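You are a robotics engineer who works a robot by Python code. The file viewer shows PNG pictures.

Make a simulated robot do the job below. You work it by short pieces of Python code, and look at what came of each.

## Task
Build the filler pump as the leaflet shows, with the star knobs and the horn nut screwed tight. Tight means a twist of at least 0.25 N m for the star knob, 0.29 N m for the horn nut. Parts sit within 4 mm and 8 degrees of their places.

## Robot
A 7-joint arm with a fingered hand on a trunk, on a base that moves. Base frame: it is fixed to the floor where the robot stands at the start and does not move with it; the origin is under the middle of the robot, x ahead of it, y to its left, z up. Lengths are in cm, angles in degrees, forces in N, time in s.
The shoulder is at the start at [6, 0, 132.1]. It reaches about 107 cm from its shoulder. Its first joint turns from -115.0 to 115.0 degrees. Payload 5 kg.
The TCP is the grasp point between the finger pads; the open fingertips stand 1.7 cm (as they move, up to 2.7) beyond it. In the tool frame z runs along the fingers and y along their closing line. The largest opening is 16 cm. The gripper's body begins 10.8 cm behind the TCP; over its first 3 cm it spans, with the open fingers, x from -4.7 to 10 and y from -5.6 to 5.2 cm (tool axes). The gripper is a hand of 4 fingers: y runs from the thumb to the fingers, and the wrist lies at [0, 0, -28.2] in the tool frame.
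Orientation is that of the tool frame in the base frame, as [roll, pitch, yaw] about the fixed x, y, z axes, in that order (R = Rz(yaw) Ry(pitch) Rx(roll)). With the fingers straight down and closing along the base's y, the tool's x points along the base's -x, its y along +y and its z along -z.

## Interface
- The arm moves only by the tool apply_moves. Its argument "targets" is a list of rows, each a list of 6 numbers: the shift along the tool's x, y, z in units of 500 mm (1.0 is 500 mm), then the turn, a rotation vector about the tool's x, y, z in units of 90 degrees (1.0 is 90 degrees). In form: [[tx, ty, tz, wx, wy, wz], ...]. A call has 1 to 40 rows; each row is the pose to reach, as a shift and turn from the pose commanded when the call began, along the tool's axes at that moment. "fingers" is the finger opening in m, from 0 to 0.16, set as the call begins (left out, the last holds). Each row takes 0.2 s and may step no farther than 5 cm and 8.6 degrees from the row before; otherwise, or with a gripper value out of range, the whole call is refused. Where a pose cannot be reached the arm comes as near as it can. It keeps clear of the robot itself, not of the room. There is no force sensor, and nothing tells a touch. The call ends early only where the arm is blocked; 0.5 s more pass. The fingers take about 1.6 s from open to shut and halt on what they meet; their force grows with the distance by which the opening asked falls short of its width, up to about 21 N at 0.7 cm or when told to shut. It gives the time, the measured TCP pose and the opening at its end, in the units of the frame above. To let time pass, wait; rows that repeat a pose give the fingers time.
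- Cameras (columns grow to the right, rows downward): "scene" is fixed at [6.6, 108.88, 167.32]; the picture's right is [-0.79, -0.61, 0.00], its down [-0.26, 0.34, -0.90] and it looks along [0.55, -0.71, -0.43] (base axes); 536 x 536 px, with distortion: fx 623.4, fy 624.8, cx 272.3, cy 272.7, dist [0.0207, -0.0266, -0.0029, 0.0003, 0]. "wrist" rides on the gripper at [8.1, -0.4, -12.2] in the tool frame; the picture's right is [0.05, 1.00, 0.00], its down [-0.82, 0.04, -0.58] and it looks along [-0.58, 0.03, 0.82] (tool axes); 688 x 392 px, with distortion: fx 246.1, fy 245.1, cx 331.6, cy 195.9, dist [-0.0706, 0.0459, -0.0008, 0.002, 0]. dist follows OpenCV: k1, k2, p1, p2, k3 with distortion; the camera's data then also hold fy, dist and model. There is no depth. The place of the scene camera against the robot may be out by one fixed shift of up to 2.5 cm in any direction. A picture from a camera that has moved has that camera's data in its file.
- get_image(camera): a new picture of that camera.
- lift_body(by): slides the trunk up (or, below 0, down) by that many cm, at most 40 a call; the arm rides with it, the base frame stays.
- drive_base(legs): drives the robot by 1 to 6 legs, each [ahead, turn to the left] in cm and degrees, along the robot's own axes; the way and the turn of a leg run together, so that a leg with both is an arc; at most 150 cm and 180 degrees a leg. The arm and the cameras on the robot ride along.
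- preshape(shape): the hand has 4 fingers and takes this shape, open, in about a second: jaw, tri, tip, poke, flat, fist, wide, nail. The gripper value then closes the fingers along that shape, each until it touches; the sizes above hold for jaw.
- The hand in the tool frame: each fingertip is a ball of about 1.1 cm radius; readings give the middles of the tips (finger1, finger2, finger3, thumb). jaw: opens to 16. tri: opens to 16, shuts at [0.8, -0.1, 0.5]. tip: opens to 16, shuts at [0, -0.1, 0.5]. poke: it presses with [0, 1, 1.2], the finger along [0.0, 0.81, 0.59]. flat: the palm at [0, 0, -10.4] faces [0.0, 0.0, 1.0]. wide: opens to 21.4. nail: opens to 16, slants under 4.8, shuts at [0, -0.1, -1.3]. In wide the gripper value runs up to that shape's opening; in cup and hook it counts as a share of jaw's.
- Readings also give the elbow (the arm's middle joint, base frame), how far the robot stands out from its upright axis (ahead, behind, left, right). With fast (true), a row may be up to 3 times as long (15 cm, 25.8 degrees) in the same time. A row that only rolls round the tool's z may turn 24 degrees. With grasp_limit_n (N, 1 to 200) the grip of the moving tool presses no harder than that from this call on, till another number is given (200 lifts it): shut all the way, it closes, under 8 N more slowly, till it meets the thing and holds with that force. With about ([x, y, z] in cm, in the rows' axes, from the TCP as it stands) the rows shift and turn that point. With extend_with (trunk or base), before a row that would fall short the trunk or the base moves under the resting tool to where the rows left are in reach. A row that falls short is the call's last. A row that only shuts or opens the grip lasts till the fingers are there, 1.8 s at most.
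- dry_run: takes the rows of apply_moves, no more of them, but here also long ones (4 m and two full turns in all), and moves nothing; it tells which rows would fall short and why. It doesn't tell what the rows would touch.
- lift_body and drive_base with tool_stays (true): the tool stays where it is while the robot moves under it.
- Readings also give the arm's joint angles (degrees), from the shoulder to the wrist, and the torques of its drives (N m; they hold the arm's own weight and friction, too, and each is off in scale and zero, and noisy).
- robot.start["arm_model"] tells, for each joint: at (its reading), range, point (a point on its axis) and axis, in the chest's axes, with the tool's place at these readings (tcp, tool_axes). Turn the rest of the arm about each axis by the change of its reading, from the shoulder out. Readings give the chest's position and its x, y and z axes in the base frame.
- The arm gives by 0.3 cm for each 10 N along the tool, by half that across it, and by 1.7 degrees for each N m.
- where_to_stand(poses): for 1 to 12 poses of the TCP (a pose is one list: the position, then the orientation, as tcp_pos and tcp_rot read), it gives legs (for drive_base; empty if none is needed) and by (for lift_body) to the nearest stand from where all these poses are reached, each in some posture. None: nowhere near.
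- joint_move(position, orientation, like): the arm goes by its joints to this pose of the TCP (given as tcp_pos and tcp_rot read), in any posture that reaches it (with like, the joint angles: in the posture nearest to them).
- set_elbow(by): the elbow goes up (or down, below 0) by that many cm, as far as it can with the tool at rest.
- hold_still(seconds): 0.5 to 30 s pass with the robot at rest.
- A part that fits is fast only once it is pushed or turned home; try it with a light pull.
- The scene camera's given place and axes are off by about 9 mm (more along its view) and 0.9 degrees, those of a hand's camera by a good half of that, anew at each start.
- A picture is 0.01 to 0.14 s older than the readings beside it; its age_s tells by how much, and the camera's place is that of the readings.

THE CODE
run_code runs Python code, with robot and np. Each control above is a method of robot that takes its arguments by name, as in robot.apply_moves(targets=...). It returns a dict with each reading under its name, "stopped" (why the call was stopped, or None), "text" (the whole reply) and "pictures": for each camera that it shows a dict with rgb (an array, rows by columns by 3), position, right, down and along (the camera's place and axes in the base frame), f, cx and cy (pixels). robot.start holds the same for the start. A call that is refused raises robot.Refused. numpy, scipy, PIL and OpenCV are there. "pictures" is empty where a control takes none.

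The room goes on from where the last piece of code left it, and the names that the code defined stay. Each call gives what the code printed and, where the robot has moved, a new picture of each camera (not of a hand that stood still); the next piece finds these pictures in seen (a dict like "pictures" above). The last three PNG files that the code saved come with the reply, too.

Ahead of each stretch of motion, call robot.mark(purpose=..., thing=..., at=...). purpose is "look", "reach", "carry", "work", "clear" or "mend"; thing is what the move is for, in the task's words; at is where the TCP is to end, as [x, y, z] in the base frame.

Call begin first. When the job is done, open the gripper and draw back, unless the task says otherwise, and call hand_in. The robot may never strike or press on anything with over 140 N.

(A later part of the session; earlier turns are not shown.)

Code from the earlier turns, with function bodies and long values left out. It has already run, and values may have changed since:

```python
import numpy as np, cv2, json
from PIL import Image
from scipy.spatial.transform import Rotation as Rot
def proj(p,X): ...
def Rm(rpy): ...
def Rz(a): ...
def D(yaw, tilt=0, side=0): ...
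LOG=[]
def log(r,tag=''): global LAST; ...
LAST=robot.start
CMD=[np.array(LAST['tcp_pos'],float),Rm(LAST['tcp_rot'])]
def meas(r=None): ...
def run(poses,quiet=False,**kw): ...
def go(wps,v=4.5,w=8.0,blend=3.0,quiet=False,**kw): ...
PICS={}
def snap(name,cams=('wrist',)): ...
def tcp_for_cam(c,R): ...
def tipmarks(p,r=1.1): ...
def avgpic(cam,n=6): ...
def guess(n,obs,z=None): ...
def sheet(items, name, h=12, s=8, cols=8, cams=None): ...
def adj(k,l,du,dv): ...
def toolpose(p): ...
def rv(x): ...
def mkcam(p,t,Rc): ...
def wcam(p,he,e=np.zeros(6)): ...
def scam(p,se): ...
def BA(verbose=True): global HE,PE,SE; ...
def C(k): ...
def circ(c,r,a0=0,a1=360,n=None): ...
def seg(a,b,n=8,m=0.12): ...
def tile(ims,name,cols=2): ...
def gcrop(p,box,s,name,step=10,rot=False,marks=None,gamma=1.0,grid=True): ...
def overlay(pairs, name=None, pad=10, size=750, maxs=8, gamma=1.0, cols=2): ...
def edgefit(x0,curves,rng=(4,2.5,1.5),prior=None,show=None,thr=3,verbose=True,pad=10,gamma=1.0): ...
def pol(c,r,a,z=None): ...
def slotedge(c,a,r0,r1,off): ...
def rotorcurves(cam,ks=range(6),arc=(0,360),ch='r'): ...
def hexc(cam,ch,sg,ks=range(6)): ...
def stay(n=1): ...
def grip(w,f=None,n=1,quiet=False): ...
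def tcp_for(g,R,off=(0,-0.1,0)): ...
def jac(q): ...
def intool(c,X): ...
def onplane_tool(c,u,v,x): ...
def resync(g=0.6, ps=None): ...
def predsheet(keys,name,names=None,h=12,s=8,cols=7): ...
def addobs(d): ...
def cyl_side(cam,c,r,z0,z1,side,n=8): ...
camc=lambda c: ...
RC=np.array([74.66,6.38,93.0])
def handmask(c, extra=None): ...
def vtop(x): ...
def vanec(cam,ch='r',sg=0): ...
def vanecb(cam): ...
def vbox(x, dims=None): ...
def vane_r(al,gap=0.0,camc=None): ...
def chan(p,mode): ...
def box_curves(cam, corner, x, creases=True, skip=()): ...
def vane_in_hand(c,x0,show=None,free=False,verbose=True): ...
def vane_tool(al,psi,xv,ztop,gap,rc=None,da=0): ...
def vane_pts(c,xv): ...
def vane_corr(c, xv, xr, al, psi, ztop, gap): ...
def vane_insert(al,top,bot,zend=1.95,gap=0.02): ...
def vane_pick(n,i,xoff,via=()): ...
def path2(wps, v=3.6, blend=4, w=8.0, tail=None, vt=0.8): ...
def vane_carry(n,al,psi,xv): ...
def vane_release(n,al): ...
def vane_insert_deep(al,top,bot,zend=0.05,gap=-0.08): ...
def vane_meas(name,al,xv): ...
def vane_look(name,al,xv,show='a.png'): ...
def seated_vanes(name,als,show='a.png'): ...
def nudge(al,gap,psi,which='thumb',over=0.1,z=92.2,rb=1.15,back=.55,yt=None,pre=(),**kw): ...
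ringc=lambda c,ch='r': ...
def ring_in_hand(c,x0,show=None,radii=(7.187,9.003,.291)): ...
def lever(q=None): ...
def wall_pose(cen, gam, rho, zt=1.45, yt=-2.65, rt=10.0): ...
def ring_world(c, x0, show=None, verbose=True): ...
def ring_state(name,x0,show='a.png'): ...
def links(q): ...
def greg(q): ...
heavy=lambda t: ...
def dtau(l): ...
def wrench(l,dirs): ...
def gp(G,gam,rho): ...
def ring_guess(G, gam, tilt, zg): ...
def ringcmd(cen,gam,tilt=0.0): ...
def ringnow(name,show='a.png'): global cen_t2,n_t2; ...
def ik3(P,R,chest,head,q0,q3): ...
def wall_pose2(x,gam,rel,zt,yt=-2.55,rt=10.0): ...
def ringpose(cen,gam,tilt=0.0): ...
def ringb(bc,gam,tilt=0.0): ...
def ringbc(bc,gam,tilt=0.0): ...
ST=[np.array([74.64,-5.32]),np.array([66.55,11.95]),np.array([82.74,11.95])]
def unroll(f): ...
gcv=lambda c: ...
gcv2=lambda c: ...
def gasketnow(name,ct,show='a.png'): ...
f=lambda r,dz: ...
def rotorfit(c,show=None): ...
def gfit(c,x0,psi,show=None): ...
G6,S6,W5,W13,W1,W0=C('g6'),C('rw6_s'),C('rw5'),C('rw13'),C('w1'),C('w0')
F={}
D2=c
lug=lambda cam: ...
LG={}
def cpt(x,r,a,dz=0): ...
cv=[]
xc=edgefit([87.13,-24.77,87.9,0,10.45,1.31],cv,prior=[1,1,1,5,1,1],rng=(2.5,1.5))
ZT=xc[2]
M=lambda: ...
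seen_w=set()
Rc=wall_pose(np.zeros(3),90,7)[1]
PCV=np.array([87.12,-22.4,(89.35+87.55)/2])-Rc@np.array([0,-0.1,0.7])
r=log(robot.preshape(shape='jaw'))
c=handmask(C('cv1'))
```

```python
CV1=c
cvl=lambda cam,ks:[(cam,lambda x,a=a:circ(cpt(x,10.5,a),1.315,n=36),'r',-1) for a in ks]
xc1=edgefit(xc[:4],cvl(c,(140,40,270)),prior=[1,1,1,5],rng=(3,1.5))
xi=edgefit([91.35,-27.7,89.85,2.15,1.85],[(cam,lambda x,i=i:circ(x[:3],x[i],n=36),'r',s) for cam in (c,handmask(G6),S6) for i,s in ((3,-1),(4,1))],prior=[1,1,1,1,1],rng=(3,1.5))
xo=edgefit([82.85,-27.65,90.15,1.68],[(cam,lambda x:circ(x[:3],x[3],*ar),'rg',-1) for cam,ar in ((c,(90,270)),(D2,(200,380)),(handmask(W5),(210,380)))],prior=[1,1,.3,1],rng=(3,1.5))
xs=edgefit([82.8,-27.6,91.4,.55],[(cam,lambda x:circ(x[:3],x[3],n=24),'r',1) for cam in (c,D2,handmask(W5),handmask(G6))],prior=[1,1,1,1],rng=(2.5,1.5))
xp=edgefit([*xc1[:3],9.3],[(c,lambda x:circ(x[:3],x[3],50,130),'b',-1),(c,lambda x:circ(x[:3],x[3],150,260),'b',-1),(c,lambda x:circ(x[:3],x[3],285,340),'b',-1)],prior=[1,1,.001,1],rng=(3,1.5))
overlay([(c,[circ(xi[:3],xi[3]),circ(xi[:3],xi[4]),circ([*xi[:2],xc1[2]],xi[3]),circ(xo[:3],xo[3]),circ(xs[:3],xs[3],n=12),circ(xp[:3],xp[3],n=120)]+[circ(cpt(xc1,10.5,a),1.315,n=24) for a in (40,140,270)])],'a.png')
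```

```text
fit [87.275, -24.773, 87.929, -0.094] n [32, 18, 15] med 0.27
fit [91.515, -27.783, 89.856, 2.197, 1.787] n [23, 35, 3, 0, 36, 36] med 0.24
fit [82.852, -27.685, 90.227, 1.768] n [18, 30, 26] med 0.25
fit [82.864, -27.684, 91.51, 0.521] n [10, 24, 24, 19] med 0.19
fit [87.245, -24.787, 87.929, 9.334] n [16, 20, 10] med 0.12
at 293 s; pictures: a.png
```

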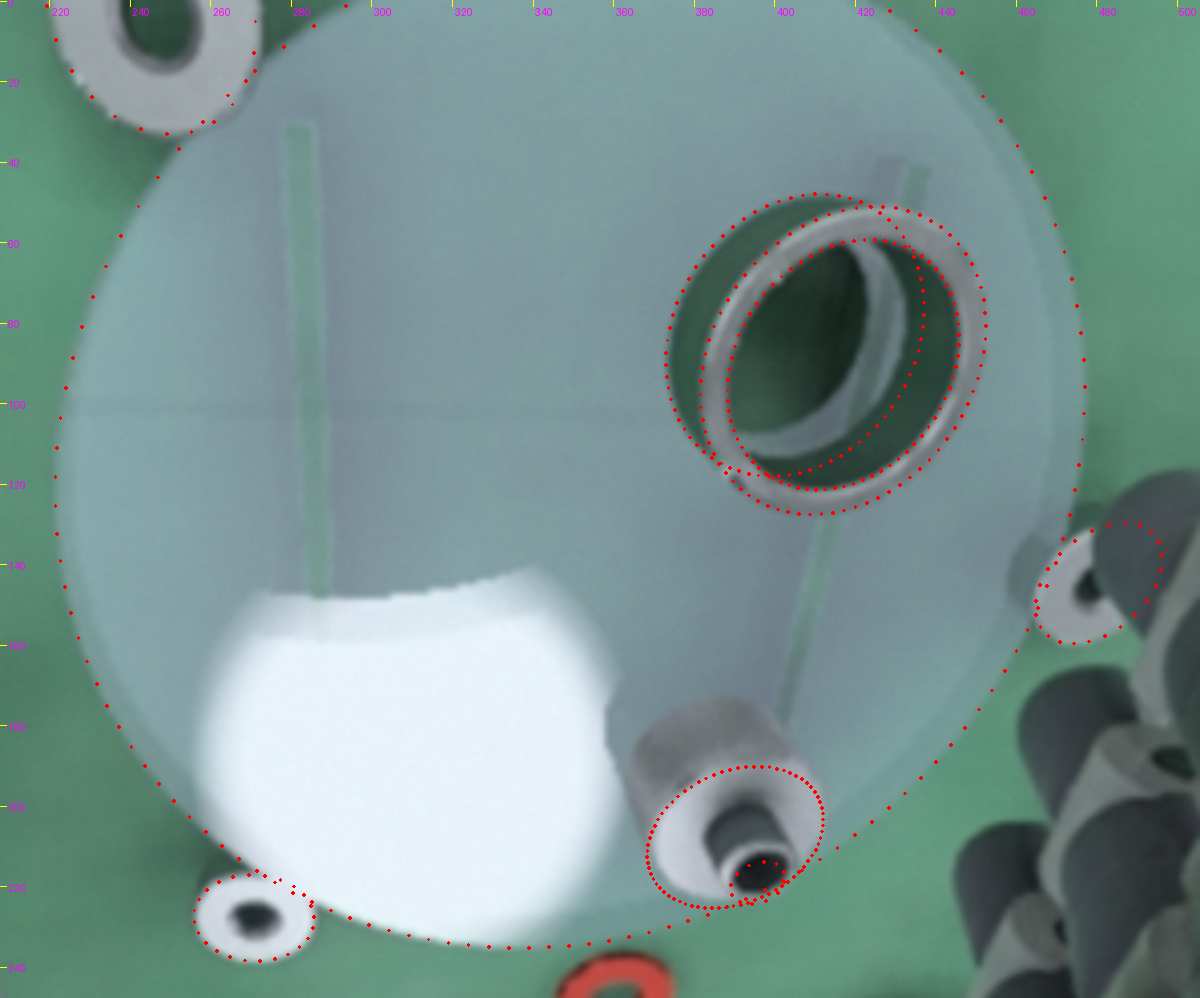

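```python
P=PCV+[0,0.02,0.0]
robot.mark(purpose='reach',thing='cover',at=P.tolist())
run(path2([(P+[0,0,1.2],Rc),(P,Rc)],v=1.6,blend=1.2,vt=0.45))
grip(11.6,200,n=2)
def covernow(name,x0,show='a.png'):
    snap(name,('wrist','scene'));c=handmask(C(name));t,Rt=c['tool']
    T=lambda x,X:X@(rv([x[4],x[5],0])@Rz(x[3])).T+x[:3]
    cv=[(c,lambda x,a=a:T(x,circ(pol([0,0,0],10.5,a),1.315,n=36)),'r',-1) for a in (140,40,270)]
    cv+=[(c,lambda x,r=r:T(x,circ(INL,r,n=36)),'r',s) for r,s in ((2.197,-1),(1.787,1))]
    cv+=[(c,lambda x:T(x,circ(SPG,.52,n=16)),'r',1)]
    x=edgefit(x0,cv,prior=[1,1,1,5,5,5],rng=(6,3,1.5),show=show)
    Rw=rv([x[4],x[5],0])@Rz(x[3]);print('  in hand',Rt.T@(x[:3]-t),np.degrees(Rot.from_matrix(Rt.T@Rw@Rm([180,0,0])).as_rotvec()))
    for tp in LAST['fingertips']: print('   ',tp,(Rw.T@(t+Rt@np.array(tp)-x[:3])).round(2))
    return c,x
INL=np.array([4.27,-2.99,1.93]);SPG=np.array([-4.34,-2.91,3.58])
c,xc2=covernow('cv2',[*xc1,0,0])
```

```text
t 294.5 tcp [ 87.02 -22.26  89.11] rot [173.    0.1  -0.1] err [-0.1   0.13 -0.05] [ 0.   0.1 -0.1] w 15.96 stop None
   q [-31.  62. -61.  74.  24.  82.  33.] tq [  0.91 -31.77 -10.26  -8.82  -0.64  -0.33   0.04] chest [14.89, -11.65, 109.98]
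t 296.0 tcp [ 87.01 -22.25  89.15] rot [173.2   0.2  -0.2] err [-0.11  0.14 -0.01] [ 0.2  0.2 -0.2] w 13.07 stop None
   q [-31.  62. -61.  74.  24.  82.  33.] tq [  0.75 -32.2  -10.78  -8.17  -0.92  -0.76  -0.04] chest [14.89, -11.65, 109.98]
   tips [[2.99, 7.92, 0.54], [0.05, 6.37, 0.84], [-3.07, 7.78, 0.58], [0.07, -7.99, 0.52]]
fit [87.191, -24.694, 87.829, -0.298, 1.348, -0.418] n [36, 15, 0, 20, 26, 16] med 0.3
  in hand [0.2  2.24 1.54] [8.1  0.57 0.17]
    [2.99, 7.92, 0.54] [ 2.82 -5.48  1.76]
    [0.05, 6.37, 0.84] [-0.13 -3.99  1.28]
    [-3.07, 7.78, 0.58] [-3.24 -5.36  1.76]
    [0.07, -7.99, 0.52] [-0.16 10.27 -0.43]
at 296 s; pictures: scene, wrist, a.png
```

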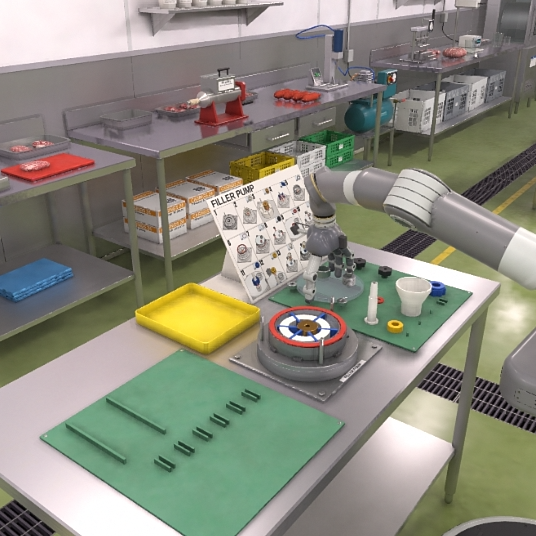

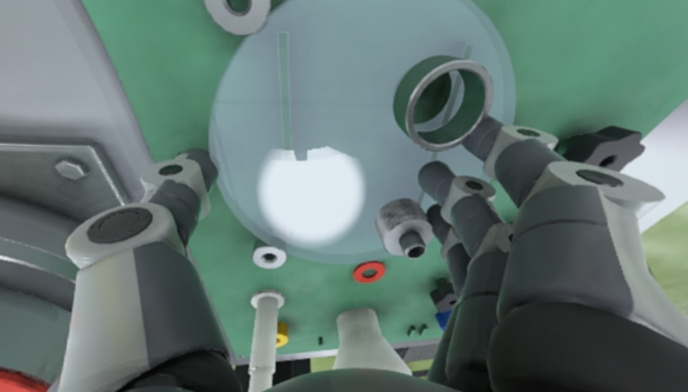

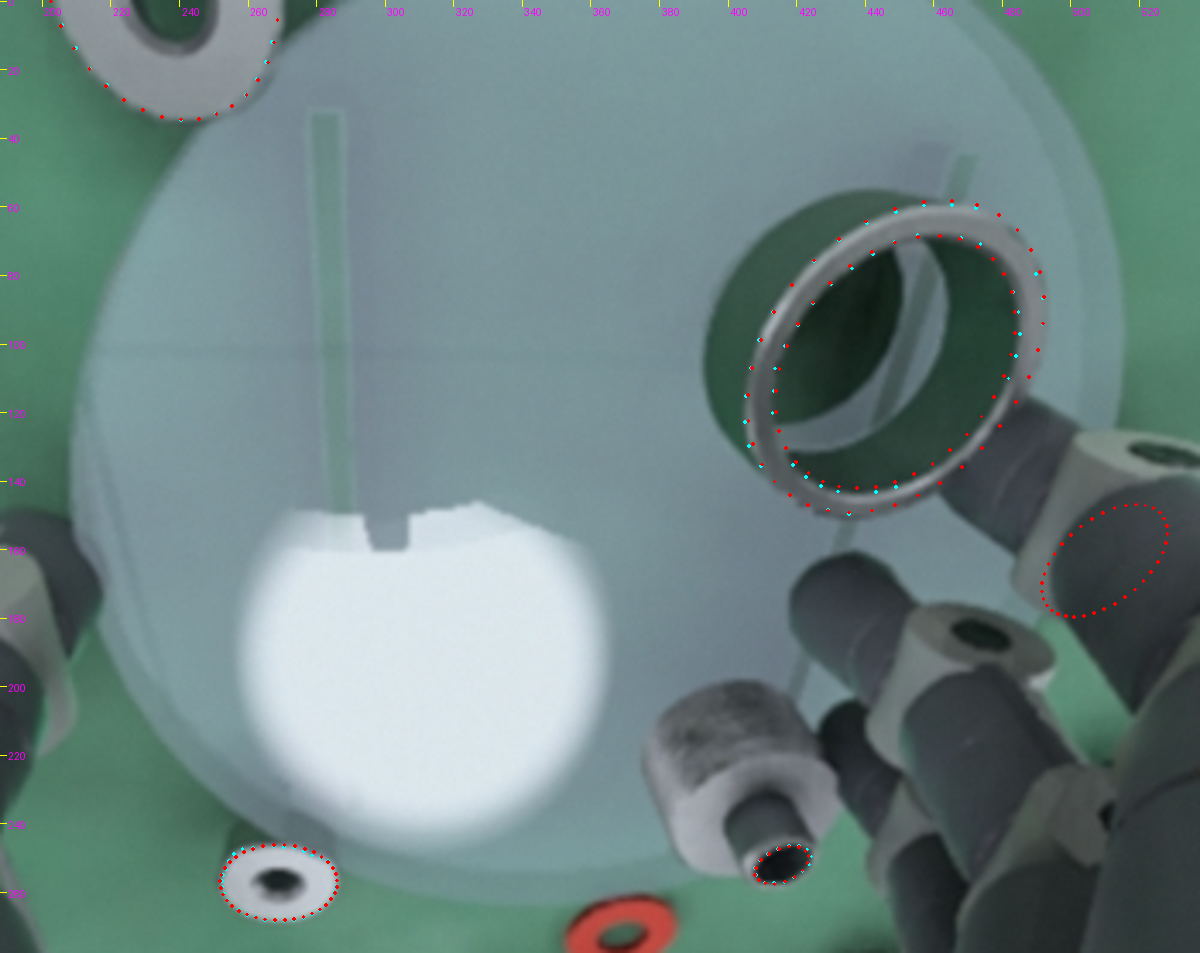

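```python
robot.mark(purpose='carry',thing='cover',at=[74.7,7.5,99])
p0=CMD[0].copy()
run([(p0+[0,0,h],Rc) for h in (.2,.6,1.2,1.8,2.2)])
c,xc3=covernow('cv3',xc2+[0,0,2.1,0,0,0])
print(dtau(LAST), wrench(LAST,[[0,0,1,0,0,0]]))
```

```text
t 297.4 tcp [ 87.08 -22.4   91.44] rot [173.1   0.1  -0.1] err [-0.04 -0.01  0.08] [ 0.1  0.1 -0.1] w 13.01 stop None
   q [-31.  61. -62.  73.  22.  85.  33.] tq [  0.41 -34.54 -12.04 -10.28  -0.92  -0.42   0.  ] chest [14.93, -11.67, 109.98]
fit [87.261, -24.833, 90.057, -0.281, 1.147, -0.42] n [36, 15, 0, 22, 24, 16] med 0.32
  in hand [0.2  2.25 1.57] [8.01 0.45 0.22]
    [2.99, 7.92, 0.54] [ 2.83 -5.46  1.79]
    [0.05, 6.37, 0.84] [-0.12 -3.98  1.3 ]
    [-3.07, 7.78, 0.58] [-3.23 -5.35  1.78]
    [0.07, -7.99, 0.52] [-0.16 10.29 -0.38]
[-0.14 -3.48 -1.97 -1.14 -0.31 -0.11 -0.01] (array([5.82]), array([0.84]))
at 297 s; pictures: scene, wrist, a.png
```

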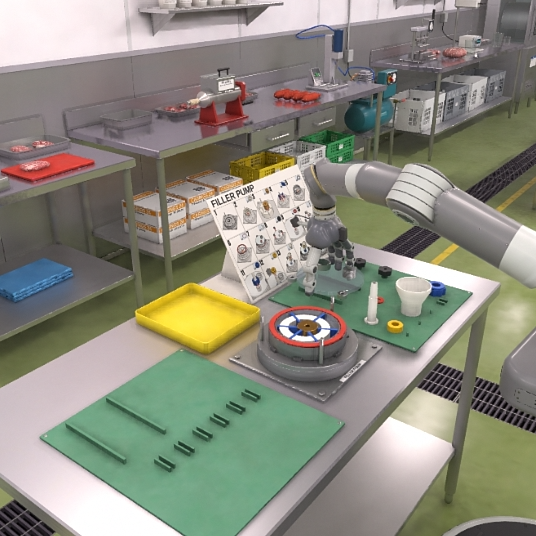

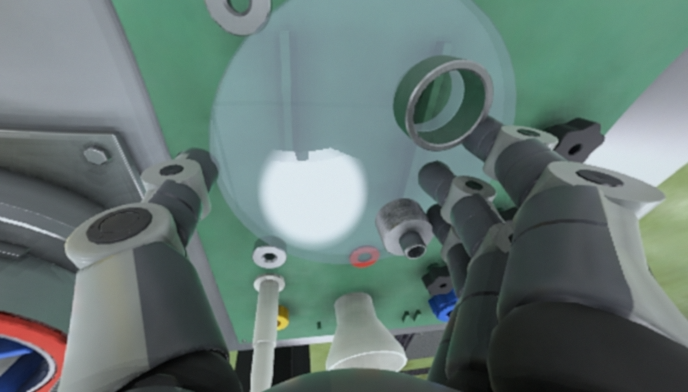

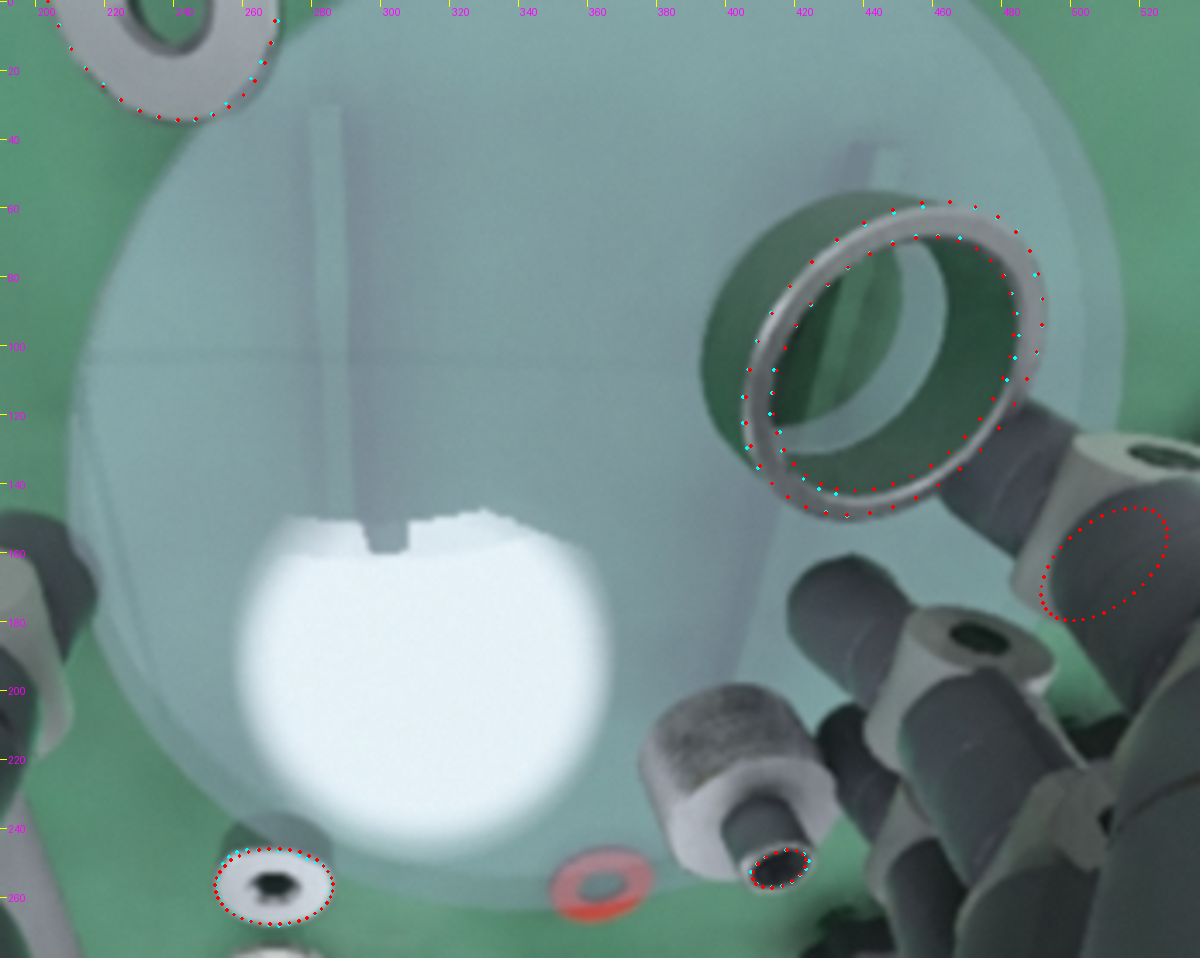

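```python
Rc2=Rz(0.2)@Rc
PH=np.array([74.46,7.58,99.0])
robot.mark(purpose='carry',thing='cover',at=PH.tolist())
run(path2([(np.array([86.6,-20.5,99.2]),Rc),(np.array([84,-12,100.6]),Rc),(np.array([75,6.5,100.8]),Rc2),(PH+[0,0,.8],Rc2),(PH,Rc2)],v=2.3,blend=4,vt=0.4))
t,Rt=meas()
c,xc4=covernow('cv4',np.r_[t+Rt@[0.2,2.25,1.57],xc3[3:]])
Image.fromarray(PICS['cv4']['rgb']).resize((1376,784),Image.BICUBIC).save('/tmp/b.png')
```

```text
t 302.0 tcp [74.36  7.81 99.02] rot [173.1   0.1  -0.1] err [-0.1   0.23  0.02] [ 0.1  0.1 -0.3] w 13.05 stop None
   q [-73.  51. -73.  90.  16.  90.  54.] tq [  0.77 -27.39 -12.1  -10.9   -0.93  -0.42   0.03] chest [14.92, -11.67, 109.98]
fit [74.576, 5.33, 97.689, -0.33, 0.741, -0.798] n [23, 16, 0, 19, 19, 16] med 0.4
  in hand [0.2  2.25 1.63] [7.6  0.88 0.3 ]
    [2.99, 7.92, 0.54] [ 2.84 -5.47  1.79]
    [0.02, 6.26, 0.83] [-0.14 -3.87  1.33]
    [-3.02, 7.63, 0.75] [-3.17 -5.23  1.64]
    [0.07, -7.99, 0.52] [-0.18 10.29 -0.25]
at 302 s; pictures: scene, wrist, a.png, b.png
```

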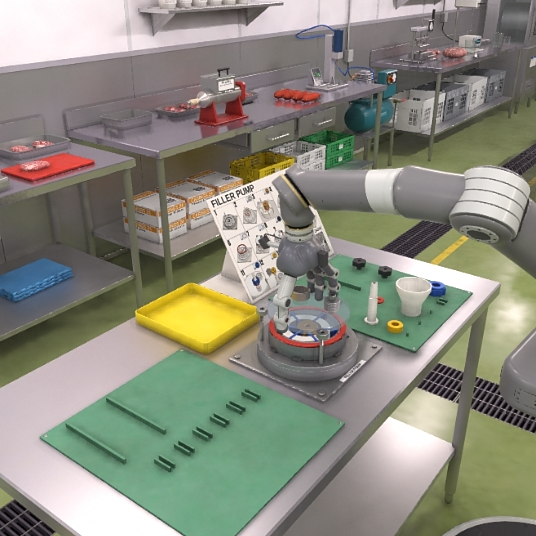

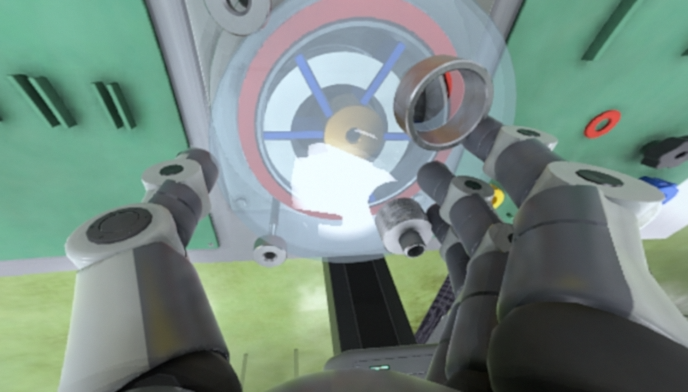

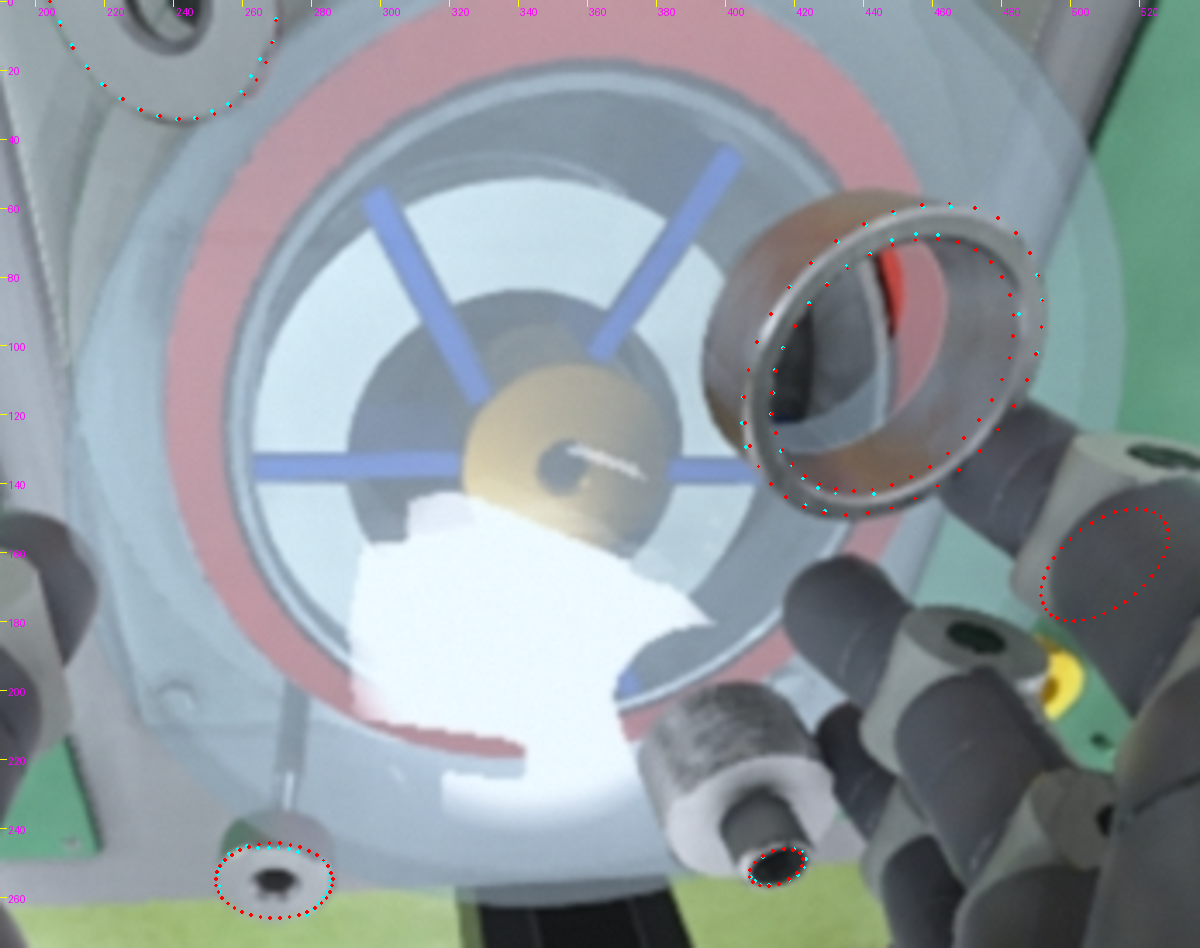

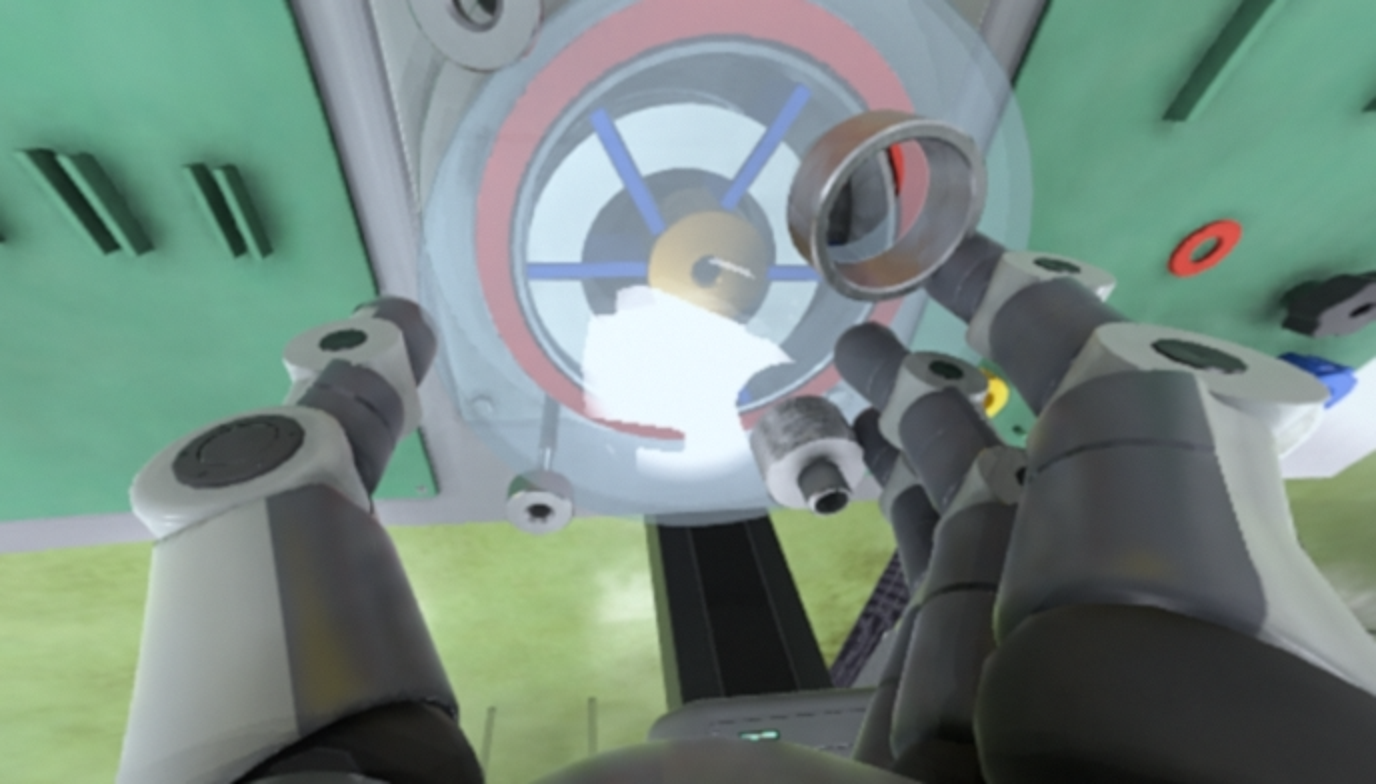

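```python
cm=dict(c);m=cm['mask'].copy();m[140:245,285:400]=True;m[50:155,390:495]=True;cm['mask']=m
xb=edgefit([*RC,5.80,3.79,30,.68],rotorcurves(cm),prior=[2,2,.3,.001,.001,2,.01],rng=(3,1.5))
off=xb[:3]-RC;print('offset',off,'yaw',xb[5]-30)
# lugs as seen in cv2 (cover on its rails) and now
c2=handmask(C('cv2'))
for nm,cam,z in (('cv2',c2,87.92),('cv3',handmask(C('cv3')),87.92+2.26),('cv4',c,97.72)):
    x0={'cv2':xc2,'cv3':xc3,'cv4':xc4}[nm]
    for a in (140,40):
        p=np.r_[x0[:2]+pol([0,0,0],10.5,a)[:2],z]
        xx=edgefit(p,[(cam,lambda x:circ(x,1.315,n=36),'r',-1 if nm!='cv4' else 0)],prior=[1,1,.001],rng=(3,1.5),verbose=False);print(nm,a,xx)
marks=[proj(c,np.concatenate([circ([*(s+off[:2]),95.97],.42,n=16),circ([*(s+off[:2]),89.33],.42,n=16)])) for s in ST]
tile([gcrop(c,(205,0,285,50),9,None,5,marks=marks),gcrop(c,(240,190,300,270),9,None,5,marks=marks),gcrop(C('cv4_s'),(250,290,360,360),7,None,10,marks=[proj(C('cv4_s'),np.array([[*s,95.97] for s in ST]))])],'a.png',2)
```

```text
fit [74.691, 6.397, 93.047, 5.8, 3.818, 29.897, 0.705] n [31, 35, 6, 6, 6, 6, 0, 0, 0, 0, 0, 0, 6, 6] med 0.09
offset [0.03 0.02 0.05] yaw -0.10304982265070706
cv2 140 [ 79.16 -17.9   87.92]
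cv2 40 [ 95.27 -17.96  87.92]
cv3 140 [ 79.3  -18.04  90.18]
cv3 40 [ 95.34 -18.1   90.18]
cv4 140 [66.5  12.21 97.72]
cv4 40 [82.63 12.05 97.72]
at 302 s; pictures: a.png
```

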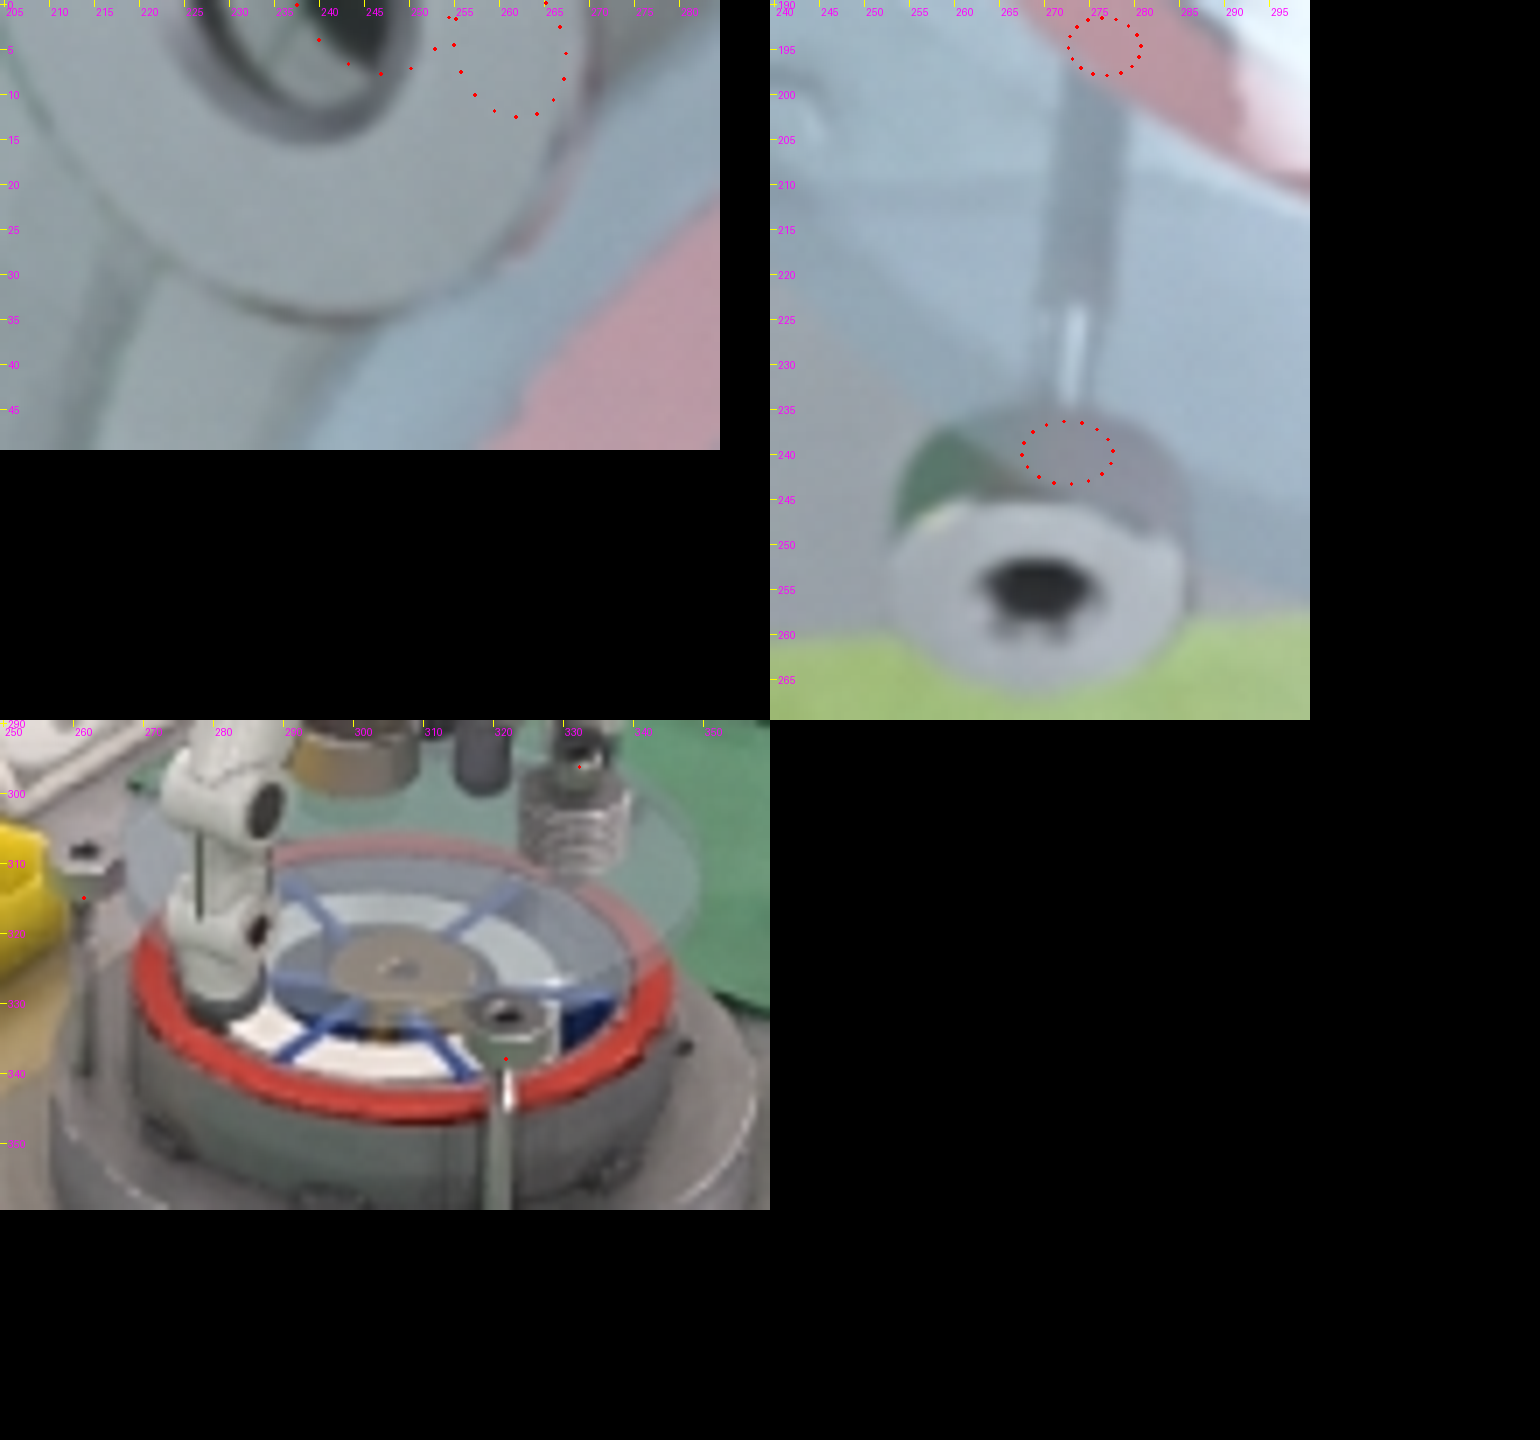

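```python
Rc3=Rz(0.3)@CMD[1];p0=CMD[0].copy();p1=p0+[0.10,-0.15,-0.25]
run([(p0+[.10,-.15,-.1],Rc3),(p1,Rc3)])
def lugcheck(name):
    snap(name,('wrist','scene'));c=handmask(C(name));t,Rt=c['tool']
    cm=dict(c);m=cm['mask'].copy();m[140:245,285:400]=True;m[50:155,390:495]=True;cm['mask']=m
    xb=edgefit([*RC,5.80,3.79,30,.68],rotorcurves(cm),prior=[2,2,.3,.001,.001,2,.01],rng=(3,1.5),verbose=False);off=xb[:3]-RC
    z=t[2]-99.02+97.72;print('off',off,'z',z)
    for a,s in ((140,ST[1]),(40,ST[2])):
        xx=edgefit([*s,z],[(c,lambda x:circ(x,1.315,n=36),'r',0)],prior=[1,1,.001],rng=(4,2.5,1.5),verbose=False);print(a,xx,'need',s+off[:2]-xx[:2])
    marks=[proj(c,circ([*(s+off[:2]),95.97],.42,n=16)) for s in ST]+[(proj(c,circ([*(s+off[:2]),z],r,n=24)),(0,255,0)) for s in ST for r in (.58,1.315)]
    tile([gcrop(c,(200,0,280,50),9,None,5,marks=marks),gcrop(c,(240,210,300,275),9,None,5,marks=marks),gcrop(C(name+'_s'),(250,290,360,360),7,None,10)],'a.png',2)
    return c
c=lugcheck('cv5')
```

```text
t 302.7 tcp [74.45  7.56 98.82] rot [173.   -0.1   0.6] err [-0.11  0.13  0.07] [ 0.  -0.1  0.1] w 13.05 stop None
   q [-73.  51. -73.  90.  16.  90.  54.] tq [  0.54 -27.08 -12.2  -10.82  -0.97  -0.49   0.04] chest [14.9, -11.67, 109.98]
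off [-0.   -0.04  0.07] z 97.47129732236498
140 [66.61 11.9  97.47] need [-0.06  0.01]
40 [82.69 11.94 97.47] need [ 0.04 -0.03]
at 303 s; pictures: scene, wrist, a.png
```

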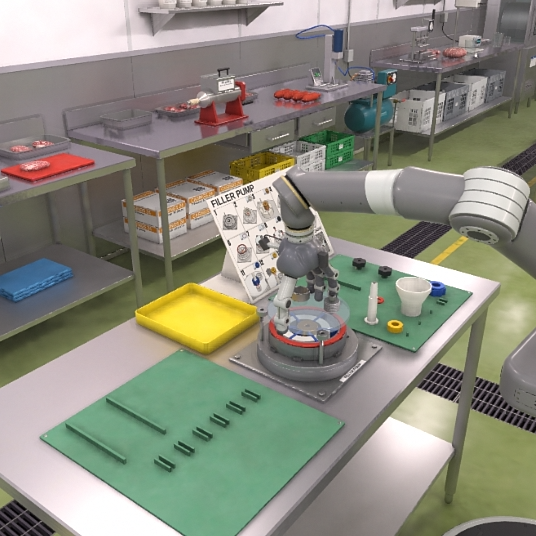

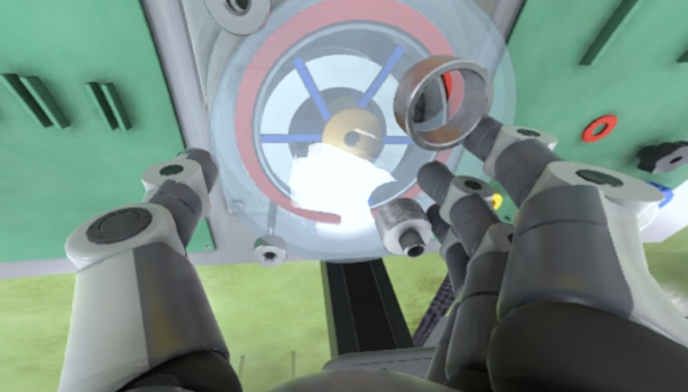

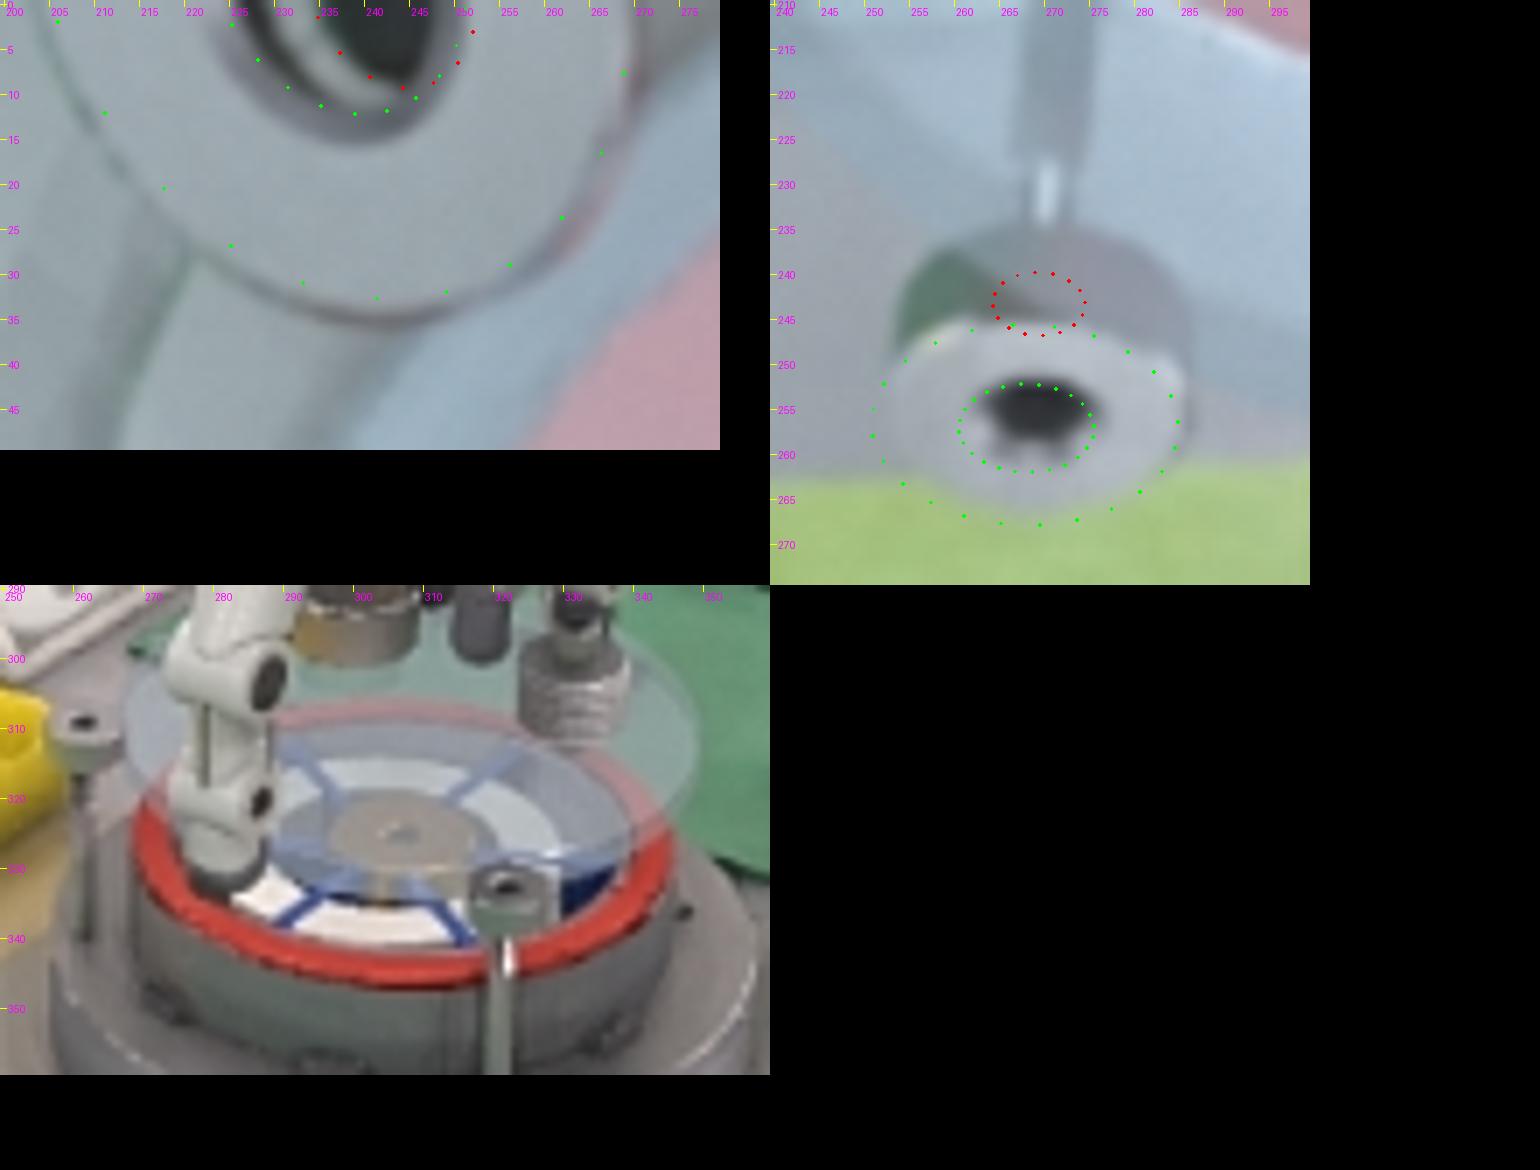

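```python
p0=CMD[0].copy()
run([(p0+[0,0,-h],Rc3) for h in (.2,.45,.7,.95,1.2)])
c=lugcheck('cv6');print(dtau(LAST), wrench(LAST,[[0,0,1,0,0,0]]),LAST['fingertips'])
print(np.abs(PICS['cv6']['rgb'][195:265,375:435].astype(float)-PICS['cv5']['rgb'][195:265,375:435]).mean())
```

```text
t 304.1 tcp [74.57  7.4  97.6 ] rot [173.    0.    0.2] err [ 0.01 -0.03  0.05] [ 0.   0.  -0.3] w 12.98 stop None
   q [-73.  52. -72.  91.  18.  88.  54.] tq [  0.54 -27.42 -12.43  -9.59  -1.35  -0.55  -0.12] chest [14.91, -11.67, 109.98]
off [ 0.06 -0.11  0.03] z 96.2817061774163
140 [66.64 11.92 96.28] need [-0.03 -0.08]
40 [82.78 11.84 96.28] need [ 0.02 -0.  ]
[-0.01 -1.86 -2.46 -0.33 -0.69 -0.28 -0.13] (array([5.01]), array([0.96])) [[2.99, 7.92, 0.54], [0.02, 6.26, 0.83], [-3.05, 7.64, 0.68], [0.03, -8.05, 0.5]]
17.537857142857142
at 304 s; pictures: scene, wrist, a.png
```

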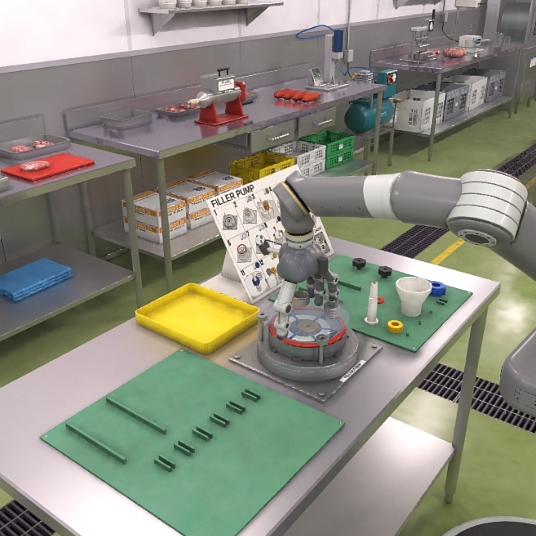

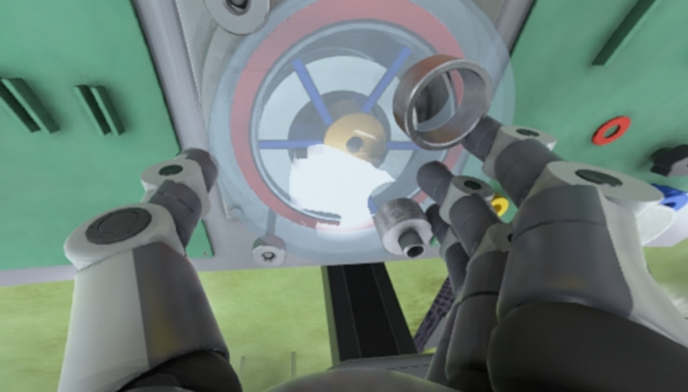

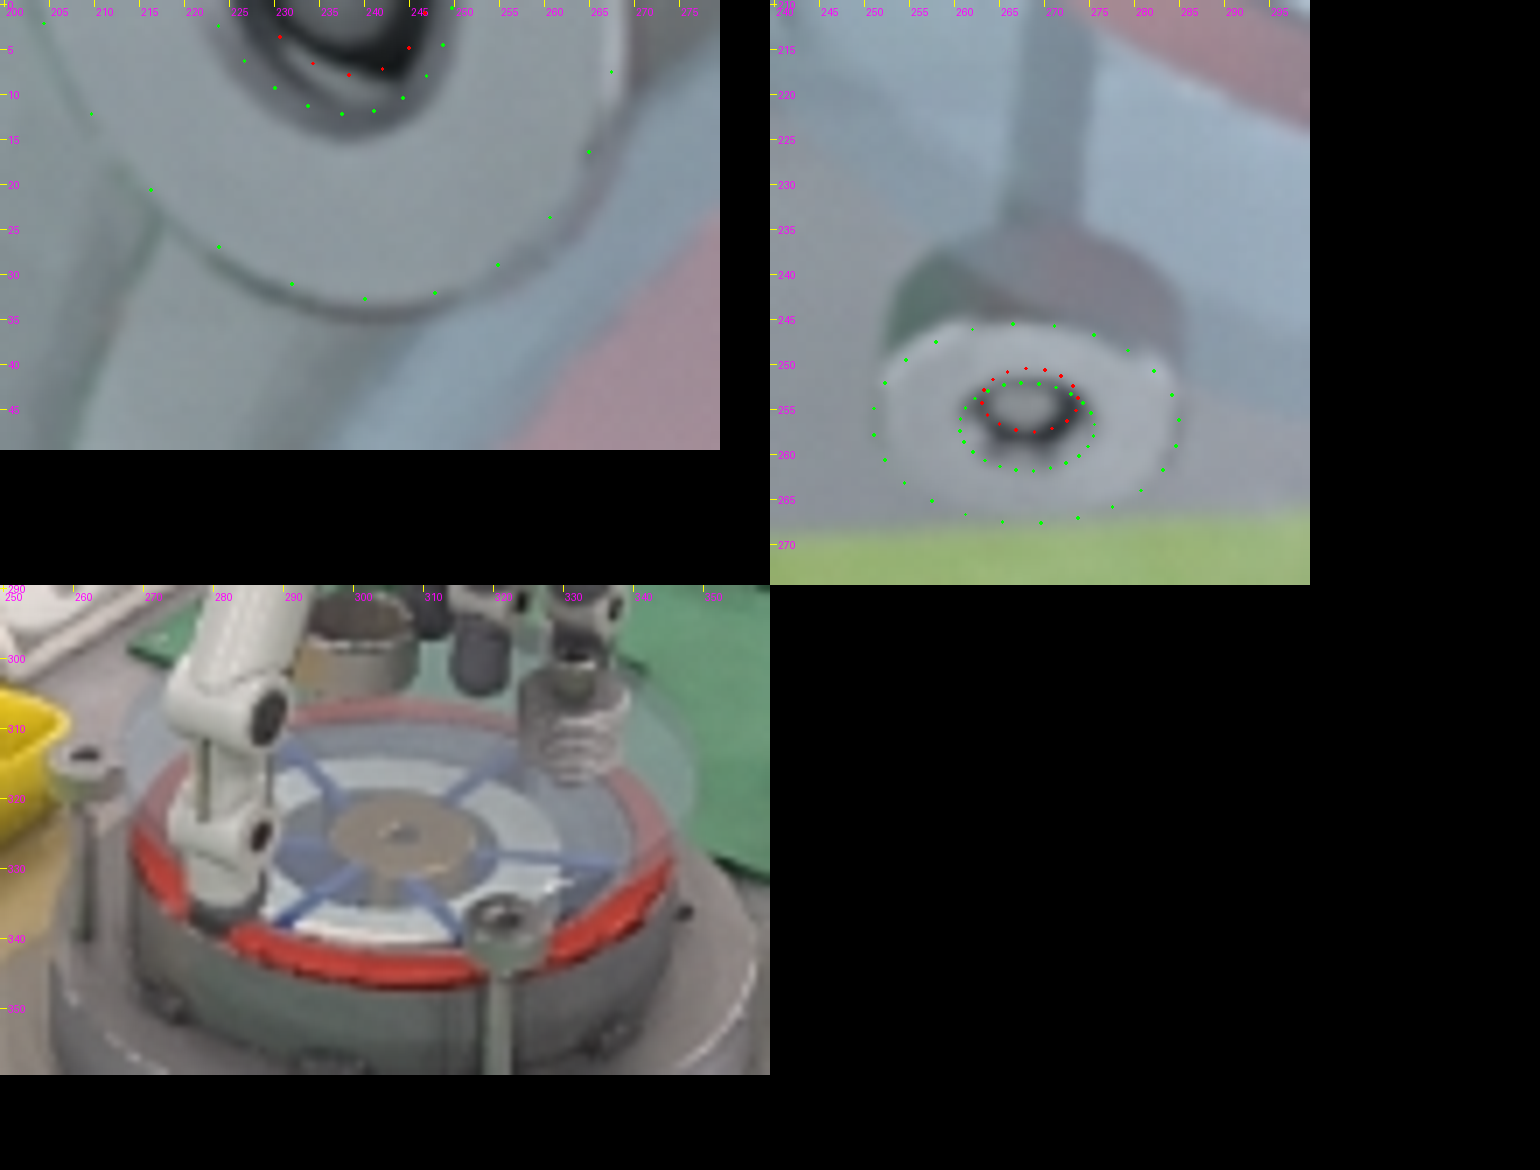

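```python
p0=CMD[0].copy()
robot.mark(purpose='carry',thing='cover',at=(p0+[0,0,-2.15]).tolist())
run([(p0+[0,0,-h],Rc3) for h in (.35,.8,1.25,1.65,1.95,2.15)])
c=lugcheck('cv7');print(dtau(LAST), wrench(LAST,[[0,0,1,0,0,0]]),LAST['fingertips'])
```

```text
t 305.6 tcp [74.51  7.59 95.63] rot [173.3  -0.1   0.2] err [-0.05  0.16  0.23] [ 0.3 -0.1 -0.3] w 12.97 stop None
   q [-72.  53. -71.  92.  20.  86.  55.] tq [  0.87 -25.61 -10.78  -9.15  -1.09  -0.6   -0.09] chest [14.88, -11.69, 109.99]
off [0.07 0.03 0.03] z 94.26882717803643
140 [66.69 11.99 94.27] need [-0.07 -0.01]
40 [82.79 12.   94.27] need [ 0.01 -0.02]
[ 0.32  0.38 -0.71 -0.33 -0.44 -0.34 -0.1 ] (array([1.44]), array([0.96])) [[2.99, 7.92, 0.54], [0.02, 6.26, 0.83], [-3.05, 7.64, 0.68], [0.03, -8.05, 0.5]]
at 306 s; pictures: scene, wrist, a.png
```

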